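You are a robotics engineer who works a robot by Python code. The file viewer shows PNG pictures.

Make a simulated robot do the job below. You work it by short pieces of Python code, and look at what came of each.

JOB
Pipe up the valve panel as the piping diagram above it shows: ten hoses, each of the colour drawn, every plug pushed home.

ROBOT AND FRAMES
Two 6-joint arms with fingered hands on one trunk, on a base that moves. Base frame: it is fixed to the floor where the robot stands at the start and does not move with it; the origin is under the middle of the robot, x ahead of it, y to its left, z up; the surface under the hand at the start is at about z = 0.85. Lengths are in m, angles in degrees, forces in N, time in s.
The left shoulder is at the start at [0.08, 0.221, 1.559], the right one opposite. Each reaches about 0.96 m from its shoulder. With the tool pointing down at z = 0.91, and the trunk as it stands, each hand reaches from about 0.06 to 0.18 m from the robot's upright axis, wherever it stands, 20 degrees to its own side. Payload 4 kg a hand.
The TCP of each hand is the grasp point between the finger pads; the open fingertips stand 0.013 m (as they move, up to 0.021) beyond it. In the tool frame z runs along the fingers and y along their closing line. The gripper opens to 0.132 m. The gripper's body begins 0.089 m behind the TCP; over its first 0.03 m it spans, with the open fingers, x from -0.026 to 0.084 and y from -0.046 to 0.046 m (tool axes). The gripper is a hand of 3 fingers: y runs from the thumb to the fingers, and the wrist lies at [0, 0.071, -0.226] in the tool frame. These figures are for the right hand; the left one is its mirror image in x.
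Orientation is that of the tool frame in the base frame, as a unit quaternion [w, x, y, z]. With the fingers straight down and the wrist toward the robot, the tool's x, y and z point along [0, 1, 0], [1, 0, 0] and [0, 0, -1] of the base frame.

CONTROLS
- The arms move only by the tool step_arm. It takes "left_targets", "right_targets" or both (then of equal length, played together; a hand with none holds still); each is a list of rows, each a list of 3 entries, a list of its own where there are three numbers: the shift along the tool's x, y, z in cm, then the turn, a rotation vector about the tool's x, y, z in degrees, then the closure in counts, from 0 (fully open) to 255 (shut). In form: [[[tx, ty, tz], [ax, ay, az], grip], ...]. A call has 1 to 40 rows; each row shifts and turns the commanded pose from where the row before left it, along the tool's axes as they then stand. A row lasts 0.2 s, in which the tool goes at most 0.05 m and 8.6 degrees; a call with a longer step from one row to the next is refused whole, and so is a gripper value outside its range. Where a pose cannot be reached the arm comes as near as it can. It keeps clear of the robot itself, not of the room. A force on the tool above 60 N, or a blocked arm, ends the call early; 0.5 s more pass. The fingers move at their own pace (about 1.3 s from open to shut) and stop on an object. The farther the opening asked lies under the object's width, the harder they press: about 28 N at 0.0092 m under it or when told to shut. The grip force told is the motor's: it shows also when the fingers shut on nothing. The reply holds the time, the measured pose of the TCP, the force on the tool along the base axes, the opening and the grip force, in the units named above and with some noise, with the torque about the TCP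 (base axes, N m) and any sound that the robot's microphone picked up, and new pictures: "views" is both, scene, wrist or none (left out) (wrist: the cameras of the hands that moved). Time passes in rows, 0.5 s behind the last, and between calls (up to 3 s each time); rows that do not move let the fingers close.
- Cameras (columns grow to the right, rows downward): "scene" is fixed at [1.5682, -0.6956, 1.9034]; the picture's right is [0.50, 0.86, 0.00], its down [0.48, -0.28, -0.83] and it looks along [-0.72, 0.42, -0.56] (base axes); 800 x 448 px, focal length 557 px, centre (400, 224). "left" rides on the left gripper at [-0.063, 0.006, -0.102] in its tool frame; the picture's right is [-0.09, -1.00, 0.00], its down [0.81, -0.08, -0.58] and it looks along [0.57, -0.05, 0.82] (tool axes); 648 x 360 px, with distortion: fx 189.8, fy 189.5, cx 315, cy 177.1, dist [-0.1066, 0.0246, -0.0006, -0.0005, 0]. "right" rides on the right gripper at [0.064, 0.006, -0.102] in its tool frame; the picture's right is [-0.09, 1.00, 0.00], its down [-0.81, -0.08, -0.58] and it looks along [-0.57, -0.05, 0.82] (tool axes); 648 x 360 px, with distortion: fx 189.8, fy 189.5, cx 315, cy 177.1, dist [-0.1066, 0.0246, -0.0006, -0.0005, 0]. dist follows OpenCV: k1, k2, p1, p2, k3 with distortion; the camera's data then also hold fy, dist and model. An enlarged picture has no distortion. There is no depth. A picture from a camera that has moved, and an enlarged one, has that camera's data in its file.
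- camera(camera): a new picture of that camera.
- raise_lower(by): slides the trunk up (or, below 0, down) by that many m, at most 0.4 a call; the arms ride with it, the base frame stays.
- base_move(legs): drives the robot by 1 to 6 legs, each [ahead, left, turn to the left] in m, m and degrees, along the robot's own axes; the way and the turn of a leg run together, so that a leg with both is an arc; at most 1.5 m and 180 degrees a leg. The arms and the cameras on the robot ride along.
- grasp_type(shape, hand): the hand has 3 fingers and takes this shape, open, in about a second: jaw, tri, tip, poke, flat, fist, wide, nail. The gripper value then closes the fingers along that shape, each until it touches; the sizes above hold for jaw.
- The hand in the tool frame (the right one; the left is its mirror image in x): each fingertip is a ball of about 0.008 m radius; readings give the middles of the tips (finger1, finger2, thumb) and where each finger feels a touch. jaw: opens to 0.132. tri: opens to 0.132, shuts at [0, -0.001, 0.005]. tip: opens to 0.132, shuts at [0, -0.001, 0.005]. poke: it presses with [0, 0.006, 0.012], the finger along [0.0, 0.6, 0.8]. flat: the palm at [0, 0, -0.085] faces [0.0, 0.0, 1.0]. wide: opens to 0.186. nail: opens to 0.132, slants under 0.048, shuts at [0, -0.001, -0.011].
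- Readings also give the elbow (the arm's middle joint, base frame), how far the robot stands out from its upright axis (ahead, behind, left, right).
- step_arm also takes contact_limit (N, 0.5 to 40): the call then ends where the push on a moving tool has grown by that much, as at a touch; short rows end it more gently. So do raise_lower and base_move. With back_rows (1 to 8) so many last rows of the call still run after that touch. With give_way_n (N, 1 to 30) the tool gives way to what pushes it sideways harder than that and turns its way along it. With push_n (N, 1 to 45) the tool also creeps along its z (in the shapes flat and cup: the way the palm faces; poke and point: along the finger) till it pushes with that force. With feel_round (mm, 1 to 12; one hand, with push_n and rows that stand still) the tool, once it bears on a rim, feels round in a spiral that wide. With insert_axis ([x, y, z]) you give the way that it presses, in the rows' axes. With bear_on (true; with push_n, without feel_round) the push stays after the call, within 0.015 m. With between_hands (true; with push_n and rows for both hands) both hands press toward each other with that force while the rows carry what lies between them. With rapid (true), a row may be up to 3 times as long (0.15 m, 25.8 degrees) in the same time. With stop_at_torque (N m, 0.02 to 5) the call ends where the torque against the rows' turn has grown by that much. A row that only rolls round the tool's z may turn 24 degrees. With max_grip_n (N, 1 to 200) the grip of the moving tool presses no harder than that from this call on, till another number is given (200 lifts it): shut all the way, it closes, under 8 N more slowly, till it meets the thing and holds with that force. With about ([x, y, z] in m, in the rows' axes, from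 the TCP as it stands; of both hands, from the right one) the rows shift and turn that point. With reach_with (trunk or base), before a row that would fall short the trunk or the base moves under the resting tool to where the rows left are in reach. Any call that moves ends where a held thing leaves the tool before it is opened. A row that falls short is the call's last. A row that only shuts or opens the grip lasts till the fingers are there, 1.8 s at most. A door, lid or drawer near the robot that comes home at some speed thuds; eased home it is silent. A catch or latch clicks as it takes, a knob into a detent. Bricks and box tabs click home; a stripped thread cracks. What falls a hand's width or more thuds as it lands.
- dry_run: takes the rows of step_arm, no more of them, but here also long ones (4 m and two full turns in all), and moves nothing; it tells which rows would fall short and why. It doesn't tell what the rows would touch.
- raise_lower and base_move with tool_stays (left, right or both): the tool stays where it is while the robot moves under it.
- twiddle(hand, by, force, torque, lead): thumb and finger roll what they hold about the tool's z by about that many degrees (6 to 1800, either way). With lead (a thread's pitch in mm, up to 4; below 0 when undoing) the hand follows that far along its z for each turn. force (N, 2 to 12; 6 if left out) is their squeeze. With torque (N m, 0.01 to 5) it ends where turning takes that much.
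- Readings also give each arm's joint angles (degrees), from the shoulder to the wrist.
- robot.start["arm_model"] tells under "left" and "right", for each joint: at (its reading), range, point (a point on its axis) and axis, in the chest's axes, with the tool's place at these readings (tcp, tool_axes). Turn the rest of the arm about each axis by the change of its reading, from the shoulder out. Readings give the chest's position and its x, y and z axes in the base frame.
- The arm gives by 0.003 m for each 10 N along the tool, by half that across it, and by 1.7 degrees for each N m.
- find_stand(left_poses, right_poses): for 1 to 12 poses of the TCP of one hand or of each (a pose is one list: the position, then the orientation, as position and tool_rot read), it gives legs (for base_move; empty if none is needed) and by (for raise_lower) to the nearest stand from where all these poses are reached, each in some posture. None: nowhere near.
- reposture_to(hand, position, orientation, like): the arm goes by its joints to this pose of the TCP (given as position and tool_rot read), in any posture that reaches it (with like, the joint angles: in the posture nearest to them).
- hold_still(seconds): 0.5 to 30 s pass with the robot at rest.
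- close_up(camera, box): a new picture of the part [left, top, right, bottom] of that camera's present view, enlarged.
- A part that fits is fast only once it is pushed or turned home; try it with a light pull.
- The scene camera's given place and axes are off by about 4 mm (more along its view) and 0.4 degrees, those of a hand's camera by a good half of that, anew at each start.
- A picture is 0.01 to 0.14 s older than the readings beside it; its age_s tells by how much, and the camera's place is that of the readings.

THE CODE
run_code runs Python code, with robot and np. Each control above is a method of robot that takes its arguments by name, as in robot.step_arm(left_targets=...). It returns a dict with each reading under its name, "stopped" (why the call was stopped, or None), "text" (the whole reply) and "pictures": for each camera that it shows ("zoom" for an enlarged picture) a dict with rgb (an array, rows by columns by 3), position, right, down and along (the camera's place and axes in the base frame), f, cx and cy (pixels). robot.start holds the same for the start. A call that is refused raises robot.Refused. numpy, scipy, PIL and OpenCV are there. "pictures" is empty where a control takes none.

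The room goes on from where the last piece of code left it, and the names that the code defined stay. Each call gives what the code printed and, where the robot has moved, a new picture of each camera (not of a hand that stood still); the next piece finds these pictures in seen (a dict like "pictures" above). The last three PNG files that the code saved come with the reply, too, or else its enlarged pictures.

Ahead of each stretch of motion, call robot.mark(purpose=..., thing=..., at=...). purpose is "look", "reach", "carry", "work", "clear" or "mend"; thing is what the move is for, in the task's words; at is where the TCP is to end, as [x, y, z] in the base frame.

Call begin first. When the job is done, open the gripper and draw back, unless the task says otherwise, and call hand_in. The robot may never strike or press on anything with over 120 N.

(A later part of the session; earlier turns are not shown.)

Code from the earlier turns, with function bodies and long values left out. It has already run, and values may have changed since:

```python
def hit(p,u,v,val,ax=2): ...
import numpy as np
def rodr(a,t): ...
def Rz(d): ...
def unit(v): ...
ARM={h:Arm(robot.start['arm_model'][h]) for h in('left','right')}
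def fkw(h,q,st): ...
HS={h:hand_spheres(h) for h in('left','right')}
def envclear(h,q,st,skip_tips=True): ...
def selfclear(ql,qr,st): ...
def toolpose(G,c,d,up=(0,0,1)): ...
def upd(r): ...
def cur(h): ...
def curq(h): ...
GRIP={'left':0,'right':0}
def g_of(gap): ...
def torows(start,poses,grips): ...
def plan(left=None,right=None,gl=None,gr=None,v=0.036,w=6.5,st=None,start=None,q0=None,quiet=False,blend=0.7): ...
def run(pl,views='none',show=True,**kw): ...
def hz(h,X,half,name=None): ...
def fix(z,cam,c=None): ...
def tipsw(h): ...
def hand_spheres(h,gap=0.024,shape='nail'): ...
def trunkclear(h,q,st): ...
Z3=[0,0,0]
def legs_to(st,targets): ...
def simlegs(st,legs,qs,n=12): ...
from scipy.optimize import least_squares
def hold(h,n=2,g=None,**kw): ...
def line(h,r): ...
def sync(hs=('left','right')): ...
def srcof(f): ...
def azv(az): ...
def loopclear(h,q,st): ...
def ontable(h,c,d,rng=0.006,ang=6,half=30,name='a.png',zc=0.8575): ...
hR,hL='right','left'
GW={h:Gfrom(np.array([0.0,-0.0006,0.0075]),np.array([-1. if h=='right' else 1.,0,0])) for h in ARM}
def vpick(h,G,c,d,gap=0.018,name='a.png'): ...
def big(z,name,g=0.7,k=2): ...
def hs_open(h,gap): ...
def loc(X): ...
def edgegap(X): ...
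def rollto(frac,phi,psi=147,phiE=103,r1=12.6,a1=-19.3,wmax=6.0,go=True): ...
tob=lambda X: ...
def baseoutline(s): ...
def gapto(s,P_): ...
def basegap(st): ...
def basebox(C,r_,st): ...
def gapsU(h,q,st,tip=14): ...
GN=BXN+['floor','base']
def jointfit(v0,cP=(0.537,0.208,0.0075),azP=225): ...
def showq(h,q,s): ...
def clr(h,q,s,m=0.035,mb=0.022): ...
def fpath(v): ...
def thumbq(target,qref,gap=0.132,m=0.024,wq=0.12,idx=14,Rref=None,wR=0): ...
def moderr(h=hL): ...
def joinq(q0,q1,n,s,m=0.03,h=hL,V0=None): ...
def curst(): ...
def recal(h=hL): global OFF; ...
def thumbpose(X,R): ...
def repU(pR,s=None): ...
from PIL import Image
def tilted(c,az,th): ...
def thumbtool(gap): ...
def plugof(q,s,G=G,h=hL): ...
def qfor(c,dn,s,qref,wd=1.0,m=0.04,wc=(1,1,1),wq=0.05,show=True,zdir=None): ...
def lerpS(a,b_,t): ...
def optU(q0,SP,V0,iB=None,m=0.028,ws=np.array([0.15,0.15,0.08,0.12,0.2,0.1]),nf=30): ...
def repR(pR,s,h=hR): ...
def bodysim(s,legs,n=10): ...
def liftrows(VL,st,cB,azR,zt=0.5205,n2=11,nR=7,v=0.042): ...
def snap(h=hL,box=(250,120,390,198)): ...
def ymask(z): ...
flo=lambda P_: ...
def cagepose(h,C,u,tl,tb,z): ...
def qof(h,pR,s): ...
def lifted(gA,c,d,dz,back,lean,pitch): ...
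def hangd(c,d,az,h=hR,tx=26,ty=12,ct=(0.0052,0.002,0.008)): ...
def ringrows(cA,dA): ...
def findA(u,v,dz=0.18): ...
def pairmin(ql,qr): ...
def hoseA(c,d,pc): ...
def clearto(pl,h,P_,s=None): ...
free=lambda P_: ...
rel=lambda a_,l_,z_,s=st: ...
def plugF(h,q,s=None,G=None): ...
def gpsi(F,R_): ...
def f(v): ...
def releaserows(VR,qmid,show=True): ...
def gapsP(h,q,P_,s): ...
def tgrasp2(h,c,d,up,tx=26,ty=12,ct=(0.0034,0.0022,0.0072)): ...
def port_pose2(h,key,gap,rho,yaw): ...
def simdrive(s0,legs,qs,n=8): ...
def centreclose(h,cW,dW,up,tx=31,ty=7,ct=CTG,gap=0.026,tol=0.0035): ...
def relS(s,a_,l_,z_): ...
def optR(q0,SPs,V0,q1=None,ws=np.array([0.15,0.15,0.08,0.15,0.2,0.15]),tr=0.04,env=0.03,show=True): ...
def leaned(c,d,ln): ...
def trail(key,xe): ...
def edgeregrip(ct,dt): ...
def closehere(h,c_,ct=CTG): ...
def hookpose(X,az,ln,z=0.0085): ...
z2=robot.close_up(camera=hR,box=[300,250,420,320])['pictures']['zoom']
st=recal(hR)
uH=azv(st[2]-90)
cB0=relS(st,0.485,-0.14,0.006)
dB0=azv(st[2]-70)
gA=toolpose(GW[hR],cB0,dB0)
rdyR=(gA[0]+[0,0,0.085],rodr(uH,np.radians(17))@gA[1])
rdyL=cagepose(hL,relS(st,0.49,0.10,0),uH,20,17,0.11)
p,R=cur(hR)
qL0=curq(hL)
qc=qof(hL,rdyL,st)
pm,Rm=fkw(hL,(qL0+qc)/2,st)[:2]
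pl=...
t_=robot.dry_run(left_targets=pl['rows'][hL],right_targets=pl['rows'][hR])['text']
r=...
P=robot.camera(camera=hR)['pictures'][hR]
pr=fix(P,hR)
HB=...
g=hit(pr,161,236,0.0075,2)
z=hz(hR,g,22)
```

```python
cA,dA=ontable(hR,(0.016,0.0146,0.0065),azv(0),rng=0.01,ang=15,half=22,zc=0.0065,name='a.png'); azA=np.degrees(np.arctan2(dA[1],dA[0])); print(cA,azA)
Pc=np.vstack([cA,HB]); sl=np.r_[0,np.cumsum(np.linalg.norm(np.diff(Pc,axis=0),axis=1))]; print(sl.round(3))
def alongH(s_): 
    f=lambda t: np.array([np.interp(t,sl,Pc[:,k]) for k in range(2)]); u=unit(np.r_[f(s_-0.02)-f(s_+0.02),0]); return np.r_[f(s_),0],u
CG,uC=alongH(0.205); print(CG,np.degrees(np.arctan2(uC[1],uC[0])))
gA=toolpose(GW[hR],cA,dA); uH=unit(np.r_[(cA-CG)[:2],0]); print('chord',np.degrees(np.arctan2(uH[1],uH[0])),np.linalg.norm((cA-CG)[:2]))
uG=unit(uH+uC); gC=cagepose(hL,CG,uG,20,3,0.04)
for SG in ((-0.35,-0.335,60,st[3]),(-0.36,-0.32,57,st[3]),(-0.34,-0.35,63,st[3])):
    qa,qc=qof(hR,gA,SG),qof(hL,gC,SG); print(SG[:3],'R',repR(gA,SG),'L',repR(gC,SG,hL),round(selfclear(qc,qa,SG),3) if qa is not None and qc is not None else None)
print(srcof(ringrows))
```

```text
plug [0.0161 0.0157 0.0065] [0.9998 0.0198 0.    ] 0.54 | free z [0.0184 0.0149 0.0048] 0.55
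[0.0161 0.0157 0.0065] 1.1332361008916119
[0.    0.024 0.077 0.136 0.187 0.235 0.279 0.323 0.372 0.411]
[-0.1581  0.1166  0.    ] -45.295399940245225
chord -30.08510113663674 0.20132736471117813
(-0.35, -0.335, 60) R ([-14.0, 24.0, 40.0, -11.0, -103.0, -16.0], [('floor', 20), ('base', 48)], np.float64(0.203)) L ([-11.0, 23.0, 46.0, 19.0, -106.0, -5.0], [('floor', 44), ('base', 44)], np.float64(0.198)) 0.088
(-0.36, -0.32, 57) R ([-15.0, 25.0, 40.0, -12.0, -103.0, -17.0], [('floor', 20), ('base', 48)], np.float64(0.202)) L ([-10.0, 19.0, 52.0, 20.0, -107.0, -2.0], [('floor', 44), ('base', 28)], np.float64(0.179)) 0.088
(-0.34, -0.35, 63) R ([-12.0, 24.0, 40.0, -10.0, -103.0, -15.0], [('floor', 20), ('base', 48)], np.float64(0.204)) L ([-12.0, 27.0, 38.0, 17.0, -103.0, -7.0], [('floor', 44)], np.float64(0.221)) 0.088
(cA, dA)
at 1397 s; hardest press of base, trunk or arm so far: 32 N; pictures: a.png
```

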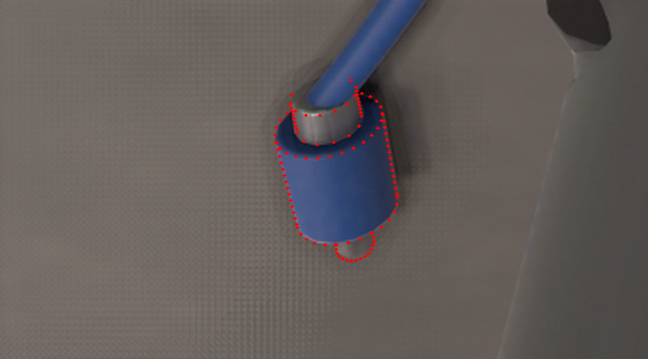

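```python
flo=lambda P_: P_[:,1]-0.003
for h_ in (0.16,0.20):
    for Ft in (0.05,0.25):
        P_,v=elast(np.array([0,h_]),np.radians(-18),0.11,0.12,flo,Ft,init=np.r_[np.full(14,-h_/0.25),np.zeros(14)])
        print(h_,Ft,'z',np.interp([0.14,0.16,0.18,0.20],P_[:,0],P_[:,1]).round(3),'s',np.interp([0.14,0.16,0.18],P_[:,0],np.arange(NS+1)*dsg).round(3),'span',P_[-1,0].round(3))
CG,uC=alongH(0.19); uH=unit(np.r_[(cA-CG)[:2],0]); uG=unit(uH+uC); CG=CG+0.008*np.cross([0,0,1],uG); gC=cagepose(hL,CG,uG,20,3,0.04); HS[hL]=hs_open(hL,0.06)
st=curst(); SG=(-0.345,-0.342,60.5,st[3]); qa,qc=qof(hR,gA,SG),qof(hL,gC,SG); print('R',repR(gA,SG),'L',repR(gC,SG,hL),round(selfclear(qc,qa,SG),3))
legs=legs_to(st,[SG[:3]]); print(legs); simlegs(st,legs,{h:curq(h) for h in ARM}); print(gapto(SG,Pc),[fkw(h,curq(h),SG)[0].round(3) for h in ARM])
robot.mark(purpose='mend',thing='blue hose on the floor: stand facing it, to take it with both hands',at=fkw(hR,curq(hR),SG)[0].tolist())
r=upd(robot.base_move(legs=legs)); print(r['stopped'],r['clock']); sync(); st=recal(hR); print(np.round(st,3))
cA,dA=ontable(hR,cA,dA,rng=0.008,ang=8,half=30,zc=0.0065,name='a.png')
```

```text
0.16 0.05 z [0.049 0.036 0.026 0.018] s [0.18  0.203 0.226] span 0.441
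0.16 0.25 z [0.067 0.055 0.044 0.034] s [0.169 0.192 0.215] span 0.449
0.2 0.05 z [0.064 0.048 0.034 0.024] s [0.197 0.223 0.247] span 0.418
0.2 0.25 z [0.091 0.076 0.062 0.05 ] s [0.178 0.203 0.228] span 0.431
R ([-14.0, 25.0, 39.0, -11.0, -103.0, -15.0], [('floor', 20)], np.float64(0.207)) L ([-12.0, 25.0, 43.0, 20.0, -104.0, -3.0], [('floor', 45)], np.float64(0.207)) 0.076
[[-0.0009, 0.0704, -34.47]]
end [-0.345 -0.342 60.498] {'left': (0.145, 0, 10, 29, 'wall'), 'right': (0.167, 0, 11, 28, 'barL'), 'base': (0.132, 0, 11, 'bench')}
0.19557909721477118 [array([-0.191,  0.135,  0.111]), array([0.015, 0.011, 0.099])]
None 1398.8
model err mm [ 1.5  1.2 -1.8] deg [-0.05  0.05 -0.18] elbow [-0.0939 -0.3069  0.3773] [2.7 0.4 0.1] q [ -14.6    5.6   83.5   -7.6 -112.4   -5.2]
[-0.346 -0.34  60.751  0.745]
plug [0.0166 0.0163 0.0065] [0.9997 0.0252 0.    ] 0.61 | free z [0.0174 0.0165 0.0042] 0.62
at 1399 s; hardest press of base, trunk or arm so far: 32 N; pictures: scene, right, left, a.png
```

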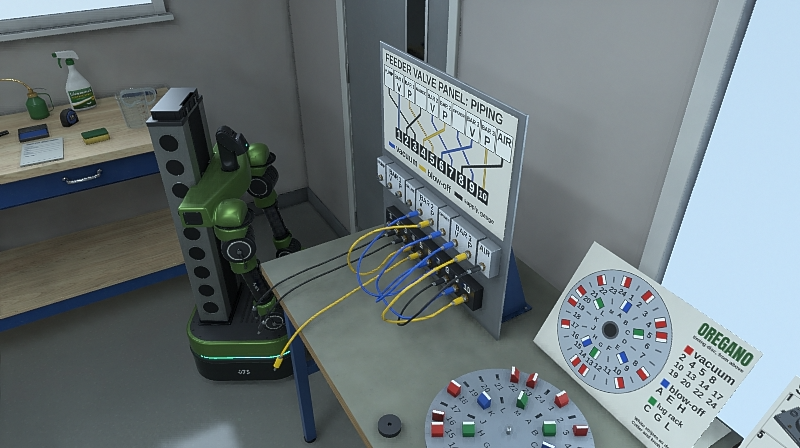

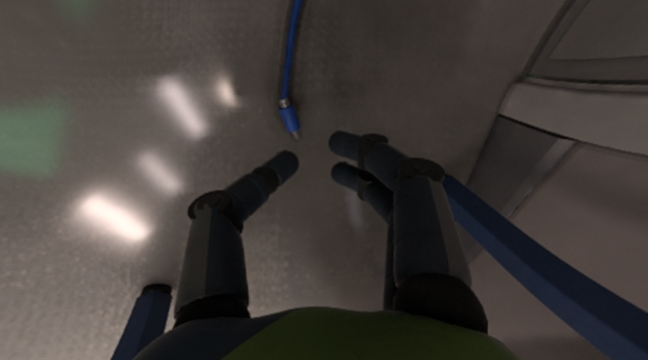

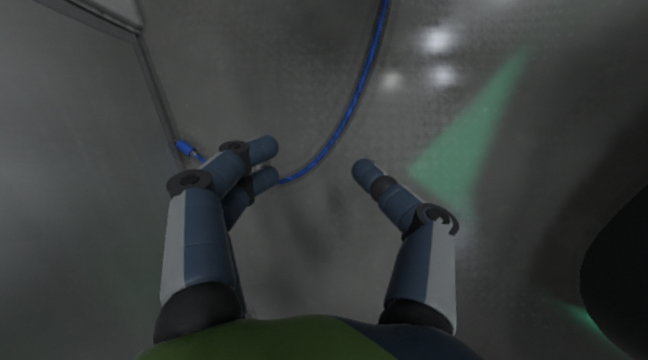

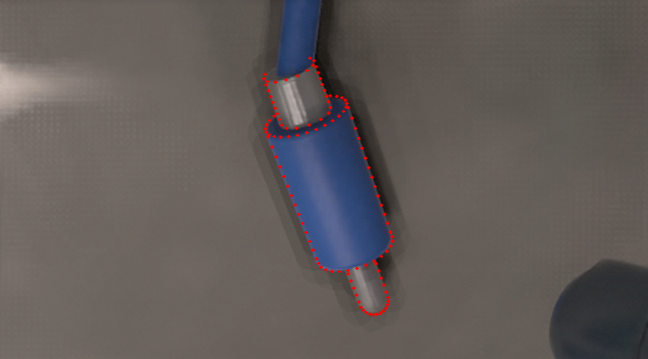

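```python
pl_=fix(seen['left'],hL); print([hit(pl_,u,v,0.003,2).round(3).tolist()[:2] for u,v in ((385,5),(370,62),(345,122),(318,161),(290,178))],hit(pl_,186,148,0.007,2).round(3)); print(CG,np.degrees(np.arctan2(uG[1],uG[0])))
gA=toolpose(GW[hR],cA,dA); preA=(gA[0]+[0,0,0.022],gA[1],'j'); gC=cagepose(hL,CG,uG,20,3,0.038)
pl=plan(left=[(gC[0]+[0,0,0.025],rodr(uG,np.radians(4))@gC[1],'j'),(*gC,'l')],right=[preA],gl=g_of(0.06),gr=g_of(0.021),v=0.024,w=5,blend=1.2)
print([[int(np.delete(gapsU(h,q,st,None)[1],9).min()*1e3) for q in pl['QQ'][h]] for h in (hL,hR)]); t_=robot.dry_run(left_targets=pl['rows'][hL],right_targets=pl['rows'][hR])['text']; print(t_[:60])
if t_.startswith('every row') and pl['sc'][0]>0.04:
    robot.mark(purpose='mend',thing='blue hose on the floor: right hand to its plug, left hand astride its middle',at=gA[0].tolist())
    r=run(pl,show=False); line(hL,r); line(hR,r); sync(); st=recal(hR)
    cA,dA=ontable(hR,cA,dA,rng=0.005,ang=6,half=30,zc=0.0065,name='a.png'); print(tipsw(hL))
```

```text
[[-0.06, 0.042], [-0.109, 0.073], [-0.162, 0.117], [-0.196, 0.162], [-0.207, 0.204]] [-0.119  0.35   0.007]
[-0.1429  0.1124  0.    ] -35.63332808791319
left 7 rows {'margin': (4.6, 0, 'J4'), 'env': (0.116, 6, 29, 'wall'), 'trunk': 0.112, 'jump': 9} end [ -12.   25.   43.   20. -104.   -3.]
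right 7 rows {'margin': (2.7, 0, 'J4'), 'env': (0.163, 2, 28, 'barL'), 'trunk': 0.105, 'jump': 7} end [ -14.   21.   49.  -11. -109.  -17.]
arm-arm (0.069, 6)
[[-2, 0, 8, 21, 32, 45, 51], [-2, -1, 4, 15, 27, 34, 37]]
every row is in reach
left fingertips at the last pose, as n
left t 1400.8 F [-0.6, -0.7, 0.5] M [0.03, 0.0, 0.0] gap 0.0589 grip 0.0 tips [[-0.0115, 0.037, 0.0046], [0.0124, 0.0376, 0.0044], [0.0007, -0.039, 0.0038]] touch None  []
right t 1400.8 F [0.1, -0.5, 0.1] M [0.01, -0.05, 0.02] gap 0.02 grip 0.1 tips [[0.0118, 0.0182, 0.0056], [-0.0119, 0.0178, 0.0049], [-0.0001, -0.0193, 0.004]] touch None  []
model err mm [ 0.8 -2.3 -0.8] deg [-0.18  0.09  0.03] elbow [-0.0682 -0.2128  0.4098] [-0.5 -1.  -0.8] q [ -13.7   21.3   49.7  -11.5 -109.3  -17.3]
plug [0.0177 0.0143 0.0065] [0.9996 0.0291 0.    ] 0.65 | free z [0.0182 0.0143 0.0052] 0.66
[[-0.112   0.1359  0.039 ]
 [-0.13    0.1495  0.031 ]
 [-0.1644  0.08    0.0319]]
at 1401 s; hardest press of base, trunk or arm so far: 32 N; pictures: scene, right, left, a.png
```

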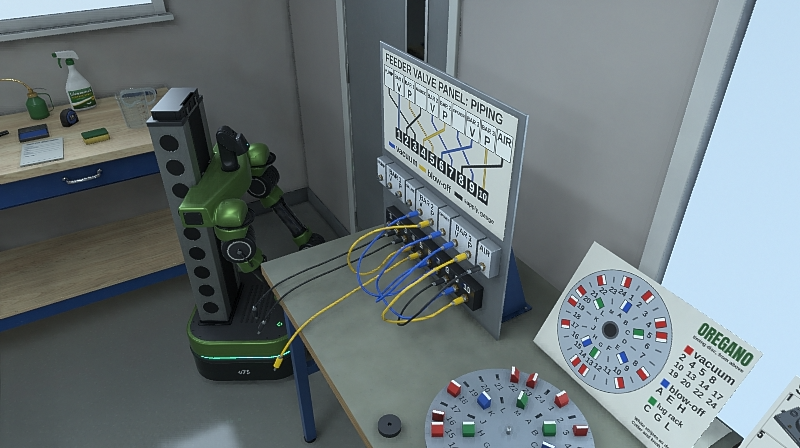

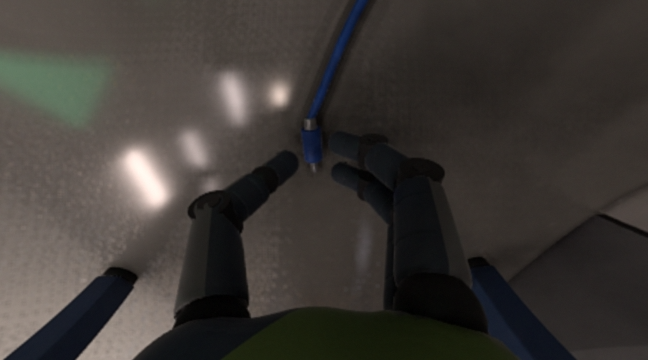

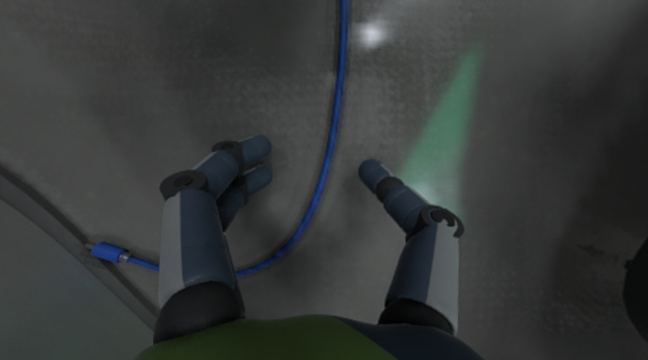

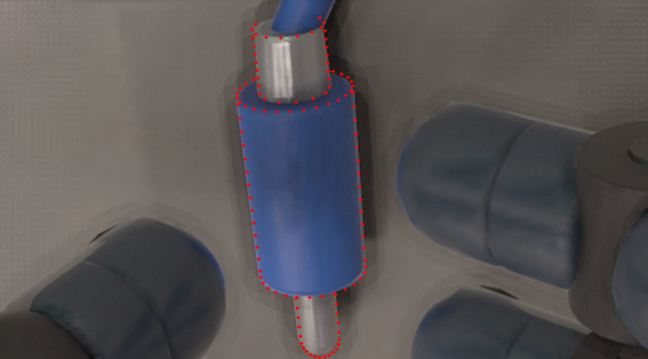

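```python
cA=cA.copy(); cA[2]=0.006
ct,dt,_=vpick(hR,GW[hR],cA,dA,gap=0.0175,name='a.png'); print('want',-GW[hR][0].T@GW[hR][1],GW[hR][0].T[:,0])
def ringrows2(cA,u):
    g0=cur(hR); Ws=[(0.008,0,0,0),(0.03,0,4.5,1.5),(0.06,0.001,12,3.5),(0.093,0.004,20,5.5),(0.128,0.008,27.5,7.5),(0.162,0.013,34.5,9),(0.19,0.018,39.5,10),(0.205,0.022,42,11)]
    upP=[lifted(g0,cA,u,*w) for w in Ws]; dn=[lifted(g0,cA,u,w[0],w[1]+0.02*(i+1)/7,w[2],w[3]) for i,w in enumerate(Ws[::-1][1:])]
    PR_=upP+[upP[-1]]*4+dn+[dn[-1]]*2; GR=[255]*(len(PR_)-2)+[int(g_of(0.03))]*2
    pL,RL=cur(hL); zs_=[-0.007,-0.014]+[-0.016]*10+[-0.011,-0.003,0.007,0.017,0.027,0.035,0.04,0.04,0.04]; PL_=[(pL+[0,0,z_],rodr(uG,np.radians(max(z_,0)*250))@RL) for z_ in zs_]; GL=[int(g_of(0.056))]*7+[255]*14
    print([round(float(selfclear(qof(hL,a_,st),qof(hR,b_,st),st)),2) for a_,b_ in zip(PL_,PR_)],[round(qof(hR,b_,st)[4]) for b_ in PR_],round(qof(hL,PL_[-1],st)[4]),[int(np.delete(gapsU(hR,qof(hR,b_,st),st,None)[1],9).min()*1e3) for b_ in PR_[:9]],round(min(trunkclear(hR,qof(hR,b_,st),st) for b_ in PR_),3))
    return {hL:torows(cur(hL),PL_,GL),hR:torows(cur(hR),PR_,GR)}
rows=ringrows2(cA,uH); print(max(np.linalg.norm(r_[1]) for r_ in rows[hR]),robot.dry_run(left_targets=rows[hL],right_targets=rows[hR])['text'][:300])
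```

```text
right t 1402.9 F [-0.2, -0.2, 0.9] M [0.05, 0.02, 0.02] gap 0.0167 grip 0.2 tips [[0.0119, 0.0161, 0.0059], [-0.0124, 0.0158, 0.0046], [0.0002, -0.0166, 0.0041]] touch [[0.0104, 0.0149, 0.015], None, None] stopped in row 8 (right hand): the force on the tool changed by as muc []
[0.0085 0.0097 0.0101] tcp off [-2.3  1.8  0.8]
right in tool [-1.7 -1.2  9.6] dir [-1.    -0.009 -0.005] score 0.64
want [ 0.     -0.0006  0.0075] [-1.  0.  0.]
[0.07, 0.07, 0.07, 0.09, 0.09, 0.1, 0.11, 0.11, 0.11, 0.11, 0.11, 0.11, 0.1, 0.09, 0.08, 0.06, 0.06, 0.06, 0.07, 0.07, 0.07] [-105, -110, -112, -112, -112, -111, -111, -112, -112, -112, -112, -112, -111, -112, -112, -112, -112, -110, -105, -105, -105] -107 [43, 20, -1, -1, 4, 11, 17, 18, 18] 0.051
8.245820558925594 every row is in reach
left fingertips at the last pose, as now bent (base frame): [[-0.112, 0.135, 0.085], [-0.13, 0.149, 0.076], [-0.163, 0.081, 0.064]]
right fingertips at the last pose, as now bent (base frame): [[-0.014, 0.041, 0.018], [0.01, 0.042, 0.018], [-0.001, 0.009, 0.019]]
at 1403 s; hardest press of base, trunk or arm so far: 32 N; pictures: scene, right, a.png
```

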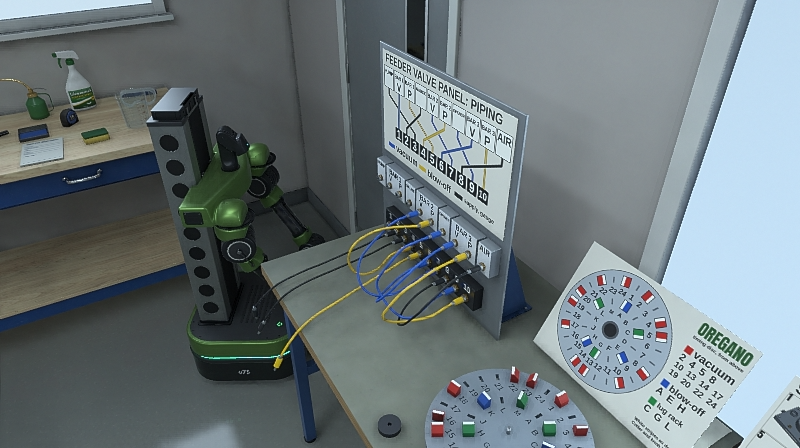

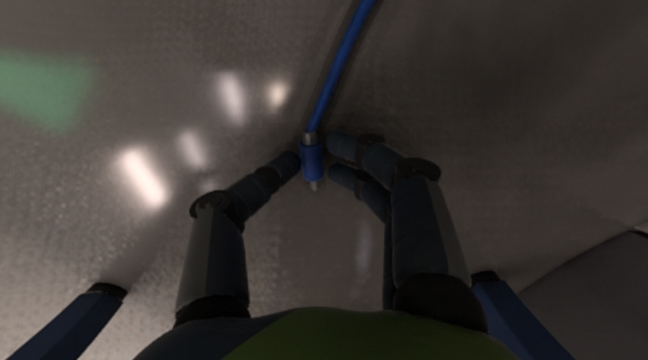

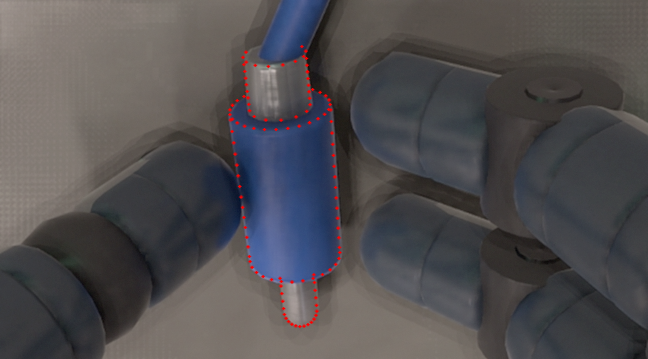

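```python
g=GRIP[hR]; r=upd(robot.step_arm(right_targets=[[[-0.15,-0.06,0],Z3,g],[Z3,Z3,g],[Z3,Z3,g],[Z3,Z3,g]],push_n=6)); line(hR,r)
r=hold(hR,1,255,push_n=6,max_grip_n=8); line(hR,r); sync()
rows=ringrows2(cA,uH)
robot.mark(purpose='mend',thing='blue hose: raise it by its plug into the ring of the left fingers',at=(cur(hR)[0]+[0,0,0.205]).tolist())
r=run(dict(rows=rows),show=False,max_grip_n=8); line(hR,r); line(hL,r); sync()
```

```text
right t 1404.3 F [-3.35, -0.18, 6.6] M [-0.08, 0.03, -0.01] gap 0.017 grip 0.0 tips [[0.0119, 0.0161, 0.0059], [-0.0111, 0.0165, 0.005], [0.0002, -0.0166, 0.0041]] touch [None, [-0.012, 0.016, 0.0156], [-0.0002, -0.0181, 0.0141]]  []
right t 1405.2 F [-1.2, -3.4, 5.5] M [-0.11, 0.02, -0.03] gap 0.0103 grip 8.4 tips [[0.0124, 0.0122, 0.0049], [-0.0124, 0.0115, 0.0057], [-0.0003, -0.015, 0.0041]] touch [[0.0126, 0.0066, 0.0061], [-0.0119, 0.0058, 0.0061], [-0.0005, -0.0134, 0.0103]]  []
[0.07, 0.07, 0.08, 0.09, 0.1, 0.1, 0.11, 0.11, 0.11, 0.11, 0.11, 0.11, 0.1, 0.09, 0.08, 0.06, 0.06, 0.06, 0.07, 0.07, 0.07] [-106, -110, -112, -112, -112, -112, -111, -112, -112, -112, -112, -112, -112, -112, -113, -113, -112, -110, -105, -105, -105] -107 [42, 19, -2, -1, 4, 11, 17, 18, 18] 0.051
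right t 1410.4 F [0.51, -0.17, -0.15] M [-0.04, -0.01, 0.02] gap 0.0297 grip 0.0 tips [[0.0125, 0.0229, 0.005], [-0.0121, 0.0218, 0.0053], [0.0, -0.0259, 0.0038]] touch None  []
left t 1410.4 F [0.17, -0.14, -0.13] M [-0.04, 0.02, -0.01] gap 0.0 grip 8.1 tips [[-0.0122, 0.006, 0.0057], [0.012, 0.0055, 0.0055], [-0.0002, -0.0115, 0.0042]] touch None  []
at 1411 s; hardest press of base, trunk or arm so far: 32 N; pictures: scene, right, left
```

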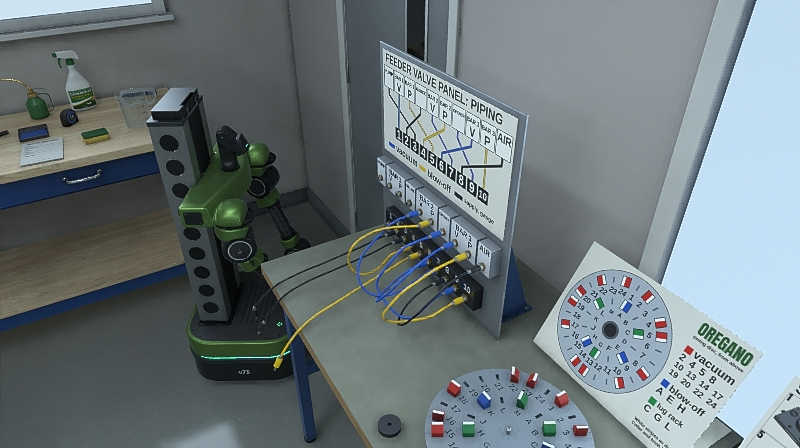

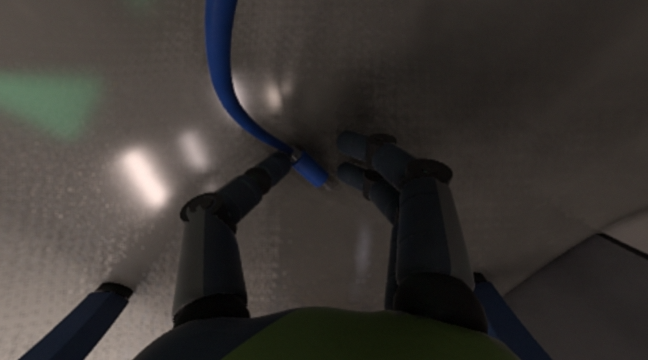

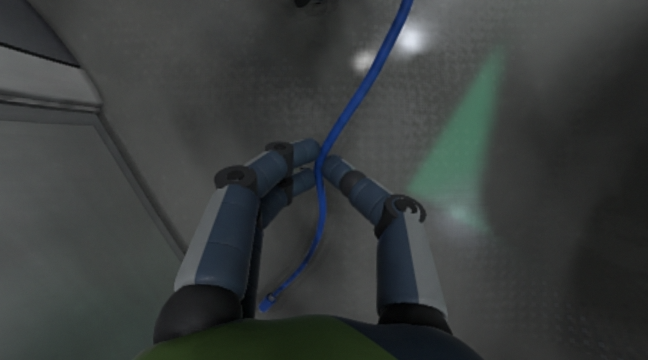

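```python
z=robot.close_up(camera=hL,box=[240,110,400,230])['pictures']['zoom']; big(z,'a.png',0.55,1)
z2=robot.close_up(camera=hR,box=[180,60,420,220])['pictures']['zoom']; big(z2,'b.png',0.55,1)
pl_=fix(seen['left'],hL); print('far plug',hit(pl_,268,302,0.007,2).round(3),'ring',cur(hL)[0].round(3)); pr=fix(seen['right'],hR); print('near plug',hit(pr,311,171,0.007,2).round(3),tipsw(hR).round(3))
```

```text
far plug [-0.283  0.283  0.007] ring [-0.144  0.113  0.077]
near plug [0.014 0.022 0.007] [[-0.012  0.047  0.014]
 [ 0.013  0.047  0.014]
 [ 0.002 -0.001  0.016]]
at 1411 s; hardest press of base, trunk or arm so far: 32 N; pictures: a.png, b.png
```

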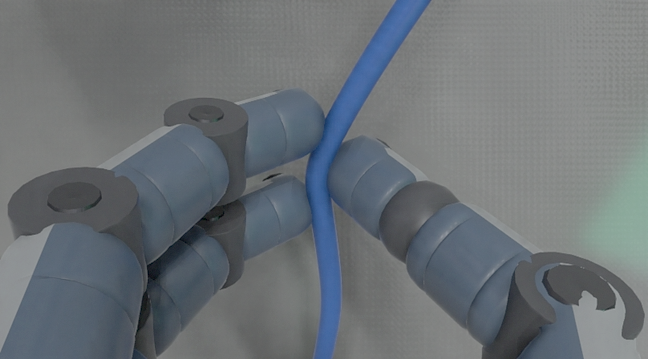

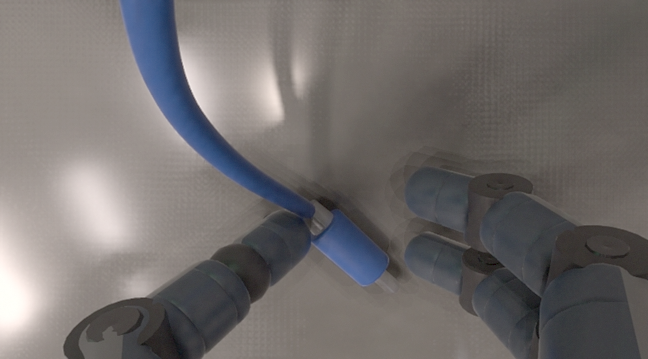

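```python
z=robot.close_up(camera=hL,box=[275,135,375,195])['pictures']['zoom']; big(z,'a.png',0.5,2)
r=hold(hL,2); line(hL,r); sync()
z2=robot.close_up(camera=hL,box=[275,135,375,195])['pictures']['zoom']; big(z2,'b.png',0.5,2)
```

```text
left t 1411.0 F [-0.45, 0.1, -0.01] M [0.02, -0.01, -0.01] gap 0.0 grip 8.4 tips [[-0.0122, 0.006, 0.0057], [0.012, 0.0055, 0.0055], [-0.0002, -0.0115, 0.0042]] touch None  []
at 1411 s; hardest press of base, trunk or arm so far: 32 N; pictures: scene, a.png, b.png
```

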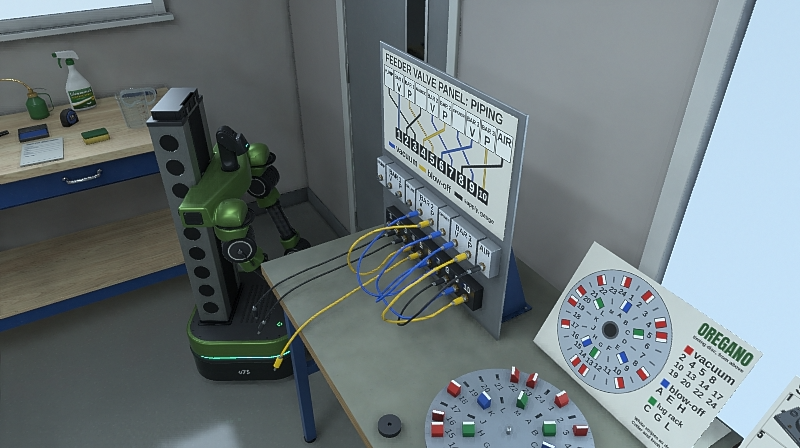

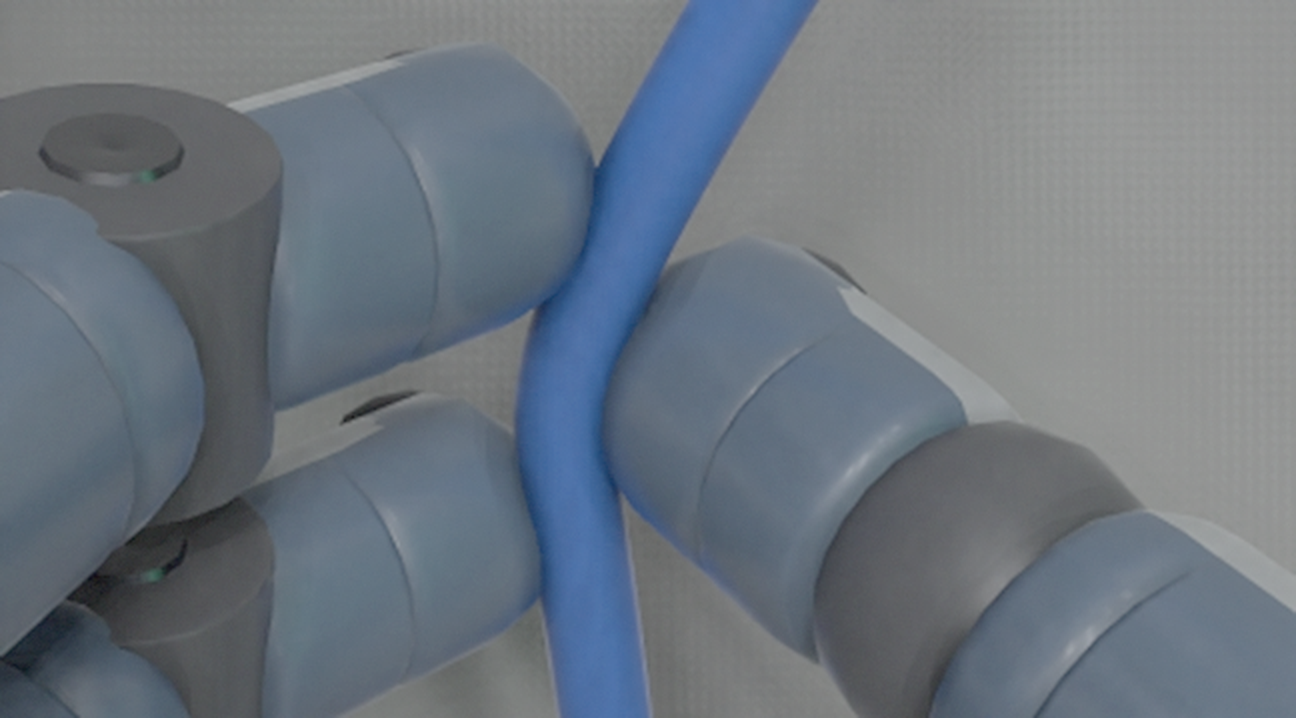

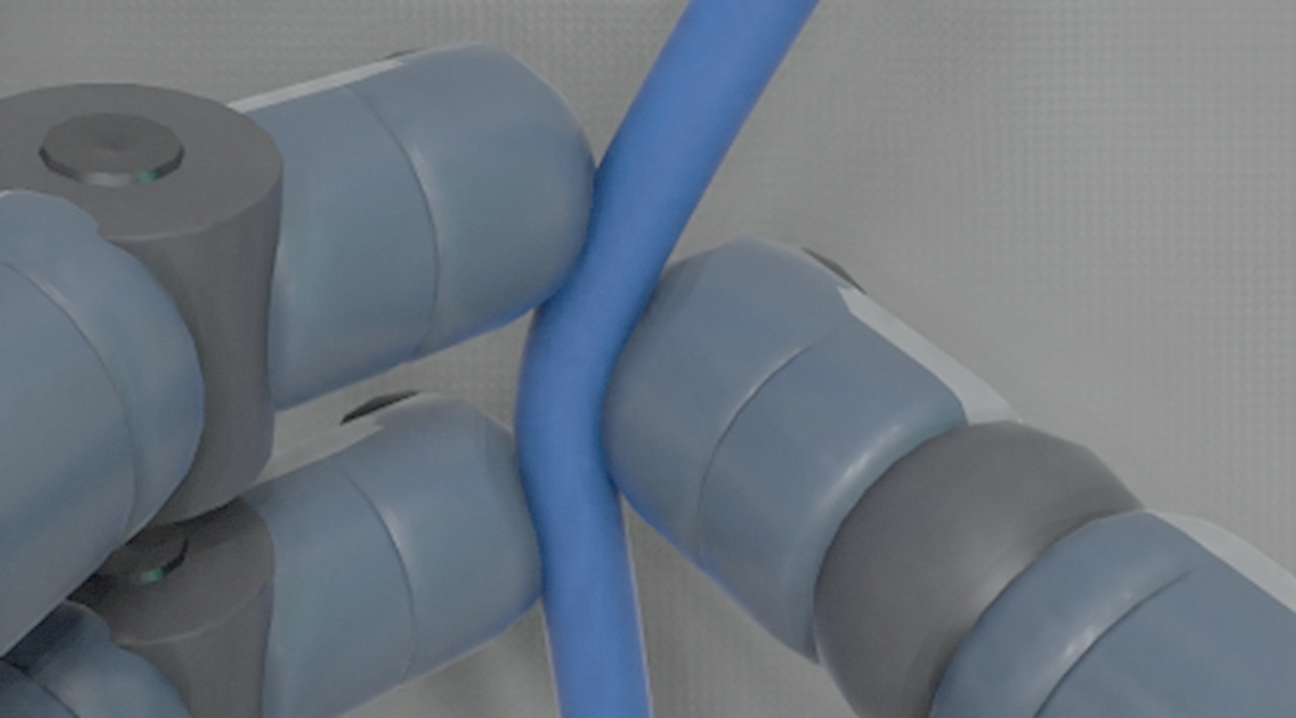

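```python
st=recal(hL); HS[hL]=hand_spheres(hL,0.003,'jaw'); HS[hR]=hand_spheres(hR,0.03,'jaw'); qL0=curq(hL); print(qL0,curq(hR))
def tbof(R_): return np.degrees(np.arctan2(-R_[2,1]*-1,-R_[2,2])),np.degrees(np.arcsin(-R_[2,0]))
def showL(q,s=None):
    s=s or st; p_,R_=fkw(hL,q,s)[:2]; g=gapsU(hL,q,s,None)[1]; rl=Rz(s[2]).T@(p_-[s[0],s[1],0]); print(q.round().astype(int).tolist(),'p',p_.round(2),'rel',rl.round(2)[:2],'tb,tl',np.round(tbof(R_)),'u az',round(np.degrees(np.arctan2(-R_[1,0],-R_[0,0]))-s[2]),[(n_,int(x*1e3)) for n_,x in zip(GN,g) if x<0.08],'tr',round(trunkclear(hL,q,s),3))
showL(qL0)
SPL=[(0.13,32,18),(0.21,52,15),(0.32,76,12),(0.46,102,10),(0.60,128,10)]
def f(v):
    V=v.reshape(-1,6); o=[]
    for q,(z_,tb,tl) in zip(V,SPL):
        p_,R_=fkw(hL,q,st)[:2]; a_,b_=tbof(R_); g=gapsU(hL,q,st,None)[1]; rl=Rz(st[2]).T@(p_-[st[0],st[1],0])
        o+=[[(p_[2]-z_)*200,(a_-tb)*0.8,(b_-tl)*0.3,(rl[1]-0.07)*150,(rl[0]-0.52)*60,(np.degrees(np.arctan2(-R_[1,0],-R_[0,0]))-st[2]+98)*0.3,min(trunkclear(hL,q,st)-0.05,0)*1e3,min(g[-1]-0.012,0)*1e3],np.minimum(g[:9]-0.07,0)*1e3,np.minimum(ARM[hL].margin(q)-6,0)*3]
    o.append((np.diff(np.vstack([qL0,V]),axis=0)*0.2).ravel()); return np.concatenate(o)
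qE=np.array([-15,0,120,20,0,-10.]); VL=least_squares(f,np.array([qL0+(qE-qL0)*t for t in (0.2,0.4,0.6,0.8,1)]).ravel(),max_nfev=60).x.reshape(-1,6)
for q in VL: showL(q)
```

```text
model err mm [-0.5  2.   0.7] deg [-0.13 -0.01  0.08] elbow [-0.4187 -0.0733  0.3921] [-0.9  1.   3.7] q [ -12.7   12.9   68.2   19.8 -107.    -0.6]
[ -12.7   12.9   68.2   19.8 -107.    -0.6] [ -15.9   24.5   41.4   -9.9 -104.5  -13.8]
[-13, 13, 68, 20, -107, -1] p [-0.14  0.11  0.08] rel [0.49 0.05] tb,tl [14. 20.] u az -100 [('base', 10)] tr 0.142
[-12, 8, 84, 15, -100, 5] p [-0.13  0.18  0.13] rel [0.55 0.07] tb,tl [31. 15.] u az -98 [('base', 11)] tr 0.117
[-16, -6, 107, 10, -87, 11] p [-0.14  0.16  0.21] rel [0.54 0.07] tb,tl [52. 13.] u az -97 [('base', 15)] tr 0.05
[-22, -17, 124, 1, -69, 17] p [-0.15  0.15  0.32] rel [0.52 0.07] tb,tl [76. 11.] u az -99 [('base', 26)] tr 0.05
[-24, -18, 132, -8, -52, 20] p [-0.15  0.16  0.46] rel [0.54 0.07] tb,tl [102.  10.] u az -101 [('base', 28)] tr 0.055
[-25, -16, 138, -15, -37, 21] p [-0.15  0.15  0.6 ] rel [0.52 0.07] tb,tl [126.   9.] u az -105 [('base', 24)] tr 0.05
at 1411 s; hardest press of base, trunk or arm so far: 32 N; pictures: none, as the robot has not moved
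```

```python
pr_,Rr_=cur(hR); uR=azv(st[2]-90); upR=(relS(st,0.50,-0.24,0.21),rodr(uR,np.radians(36))@rodr([0,0,1],np.radians(-22))@Rr_,'j'); print(repR(upR,st))
pR_=plan(right=[(pr_-0.012*Rr_[:,0]+[0,0,0.022],rodr(uR,np.radians(3))@Rr_,'l'),(pr_+0.045*uR+0.01*azv(st[2])+[0,0,0.09],rodr(uR,np.radians(17))@rodr([0,0,1],np.radians(-8))@Rr_,'j'),upR],gr=g_of(0.034),v=0.028,w=6,blend=1.2)
pL_=plan(left=[(*fkw(hL,q,st)[:2],'j') for q in VL],gl=255,v=0.036,w=7.5,blend=1.5)
PR_=list(pR_['poses'][hR]); PL_=[cur(hL)]*2+list(pL_['poses'][hL]); n=len(PL_); PR_+=[PR_[-1]]*(n-len(PR_))
sc_=[int(selfclear(qof(hL,a_,st),qof(hR,b_,st),st)*1e3) for a_,b_ in zip(PL_,PR_)]; print(sc_,[round(q[4]) for q in pR_['QQ'][hR]])
rows={hL:torows(cur(hL),PL_,[255]*n),hR:torows(cur(hR),PR_,[int(g_of(0.034))]*n)}; t_=robot.dry_run(left_targets=rows[hL],right_targets=rows[hR])['text']; print(t_[:80])
if t_.startswith('every row') and min(sc_)>40 and pR_['rep'][hR]['env'][0]>0.04:
    robot.mark(purpose='mend',thing='blue hose: lift it from the floor over the left fingers',at=PL_[-1][0].tolist())
    r=run(dict(rows=rows),show=False); line(hL,r); sync()
    z=robot.close_up(camera=hL,box=[240,110,400,230])['pictures']['zoom']; big(z,'a.png',0.6,2)
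```

```text
([1.0, -5.0, 112.0, -6.0, -110.0, -10.0], [('base', 19)], np.float64(0.058))
right 11 rows {'margin': (2.3, 5, 'J4'), 'env': (0.104, 10, 28, 'barL'), 'trunk': 0.058, 'jump': 11} end [   1.   -5.  112.   -6. -110.  -10.]
arm-arm (0.071, 0)
left 19 rows {'margin': (8.6, 0, 'J4'), 'env': (0.146, 0, 29, 'wall'), 'trunk': 0.041, 'jump': 8} end [-24. -16. 138. -15. -37.  21.]
arm-arm (0.059, 2)
[71, 73, 78, 90, 106, 118, 130, 140, 151, 160, 166, 172, 181, 179, 177, 178, 182, 187, 195, 202, 205] [-106, -108, -111, -112, -113, -113, -112, -112, -111, -111, -110]
every row is in reach
left fingertips at the last pose, as now bent (base frame)
left t 1415.8 F [0.8, 0.1, -0.9] M [-0.01, 0.02, 0.03] gap 0.0 grip 8.4 tips [[-0.0122, 0.006, 0.0057], [0.0123, 0.0047, 0.0053], [0.0, -0.0104, 0.0051]] touch None  []
at 1418 s; hardest press of base, trunk or arm so far: 32 N; pictures: scene, right, left, a.png
```

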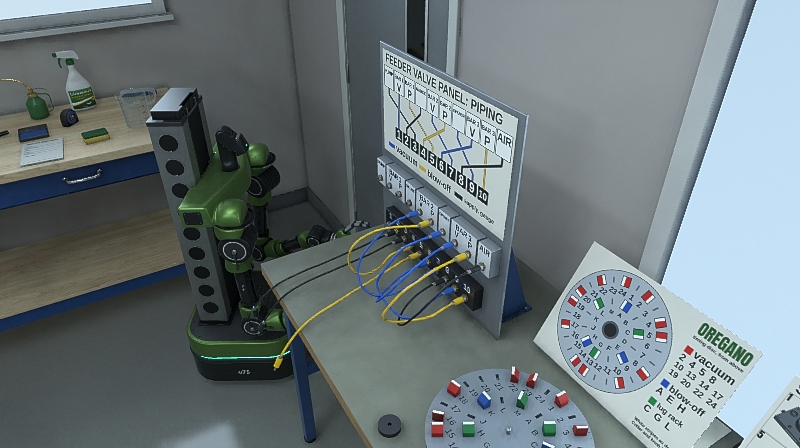

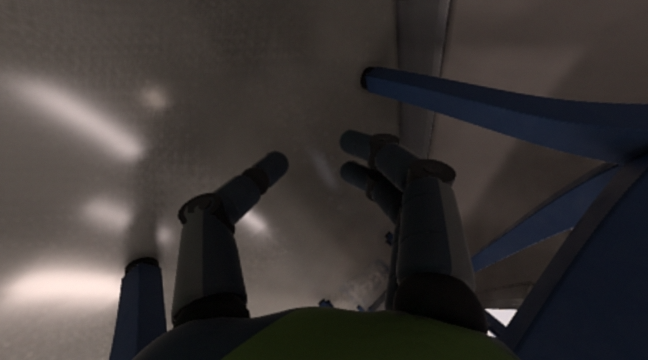

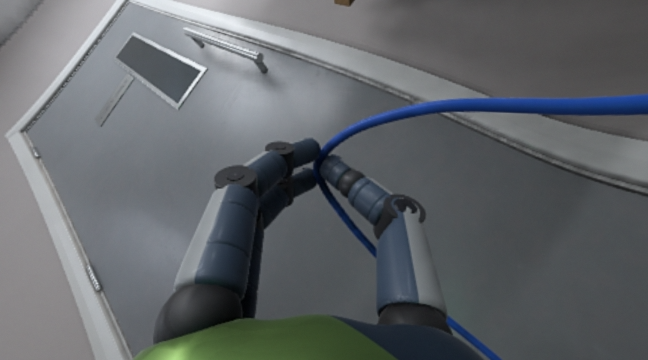

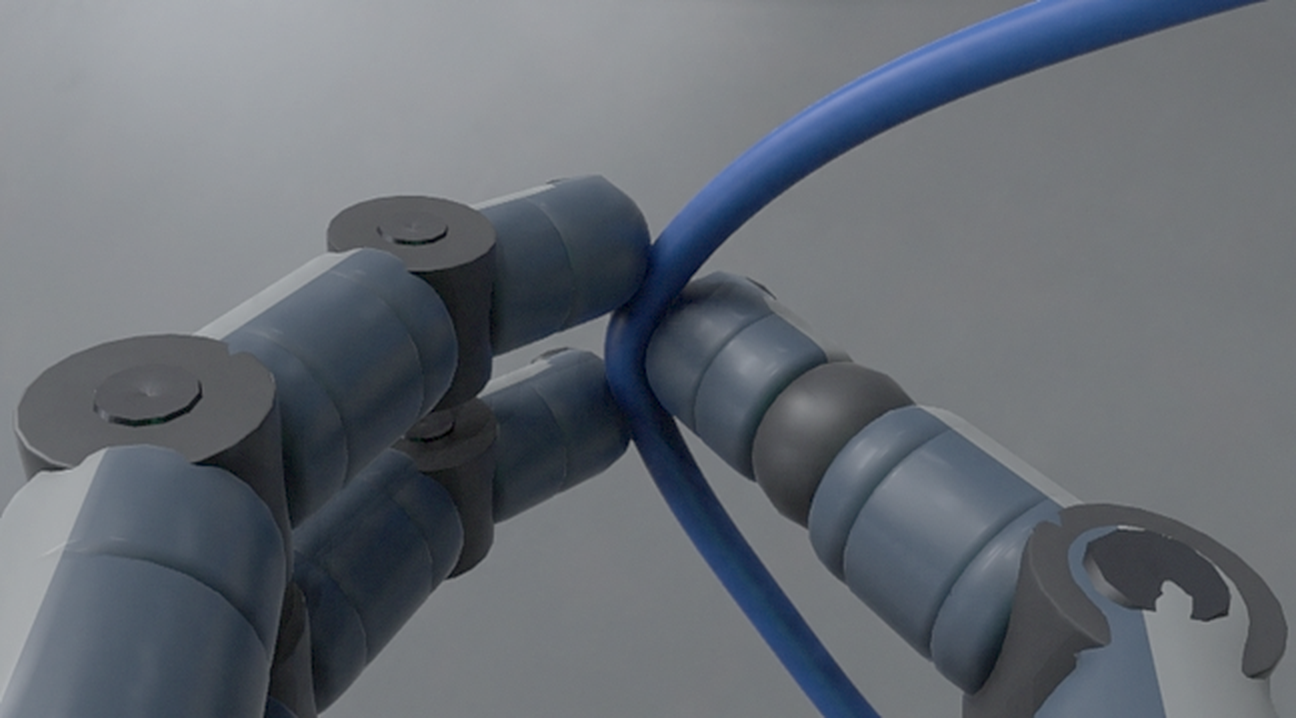

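```python
st=recal(hL); zc0=snap(hL,(260,125,390,200)); SPRE=(0.35,-1.06,101.0,st[3]); legs=legs_to(st,[(-0.30,-0.97,84),SPRE[:3]]); print(legs); qs={h:curq(h) for h in ARM}; simlegs(st,legs,qs); print(bodysim(st,legs),simdrive(st,legs,qs))
for z_ in (0.9,1.1,1.3,1.44): print([(np.round(envclear(h,qs[h],(*SPRE[:3],z_))[0],3),np.round(loopclear(h,qs[h],(*SPRE[:3],z_))[0],3)) for h in ARM])
robot.mark(purpose='mend',thing='blue hose: carry it over the left fingers back to the panel',at=fkw(hL,curq(hL),SPRE)[0].tolist())
r=upd(robot.base_move(legs=legs[:1])); print(r['stopped'],r['clock']); sync(); st=recal(hL); print(np.round(st,3)); line(hL,r)
zc1=snap(hL,(260,125,390,200)); Image.fromarray(np.hstack([zc0['rgb'],zc1['rgb']])).save('a.png')
```

```text
model err mm [-0.7  1.8  1.3] deg [-0.02 -0.1  -0.  ] elbow [-0.5525 -0.2005  0.374 ] [-1.6  1.2  0.3] q [-24.6 -15.6 138.2 -14.8 -37.3  21. ]
[[-0.591, -0.2361, 23.19], [-0.1187, -0.6478, 17.0]]
end [  0.35  -1.06 101.  ] {'left': (0.114, 0, 5, 37, 'bench'), 'right': (0.12, 0, 0, 28, 'barL'), 'base': (0.118, 0, 3, 'bench')}
[np.float64(0.228), np.float64(0.479)] [127, 122, 116, 114, 117, 124, 136, 153, 209, 177, 161, 162, 170, 190, 223, 208]
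[(np.float64(0.183), np.float64(0.157)), (np.float64(0.264), np.float64(0.177))]
[(np.float64(0.187), np.float64(0.212)), (np.float64(0.171), np.float64(0.108))]
[(np.float64(0.302), np.float64(0.328)), (np.float64(0.114), np.float64(0.048))]
[(np.float64(0.418), np.float64(0.437)), (np.float64(0.136), np.float64(0.12))]
None 1425.6
model err mm [-0.2 -0.4  1.7] deg [-0.07 -0.16 -0.13] elbow [-0.5454 -0.9212  0.3796] [-1.5 -0.4  5.2] q [-24.5 -15.6 138.1 -14.7 -37.3  20.9]
[-0.301 -0.971 83.431  0.747]
left t 1425.6 F [-0.4, 0.0, -1.5] M [0.03, 0.01, 0.01] gap 0.0 grip 8.1 tips [[-0.0122, 0.006, 0.0057], [0.0123, 0.0047, 0.0053], [0.0, -0.0104, 0.0051]] touch None  []
at 1428 s; hardest press of base, trunk or arm so far: 32 N; pictures: scene, right, left, a.png
```

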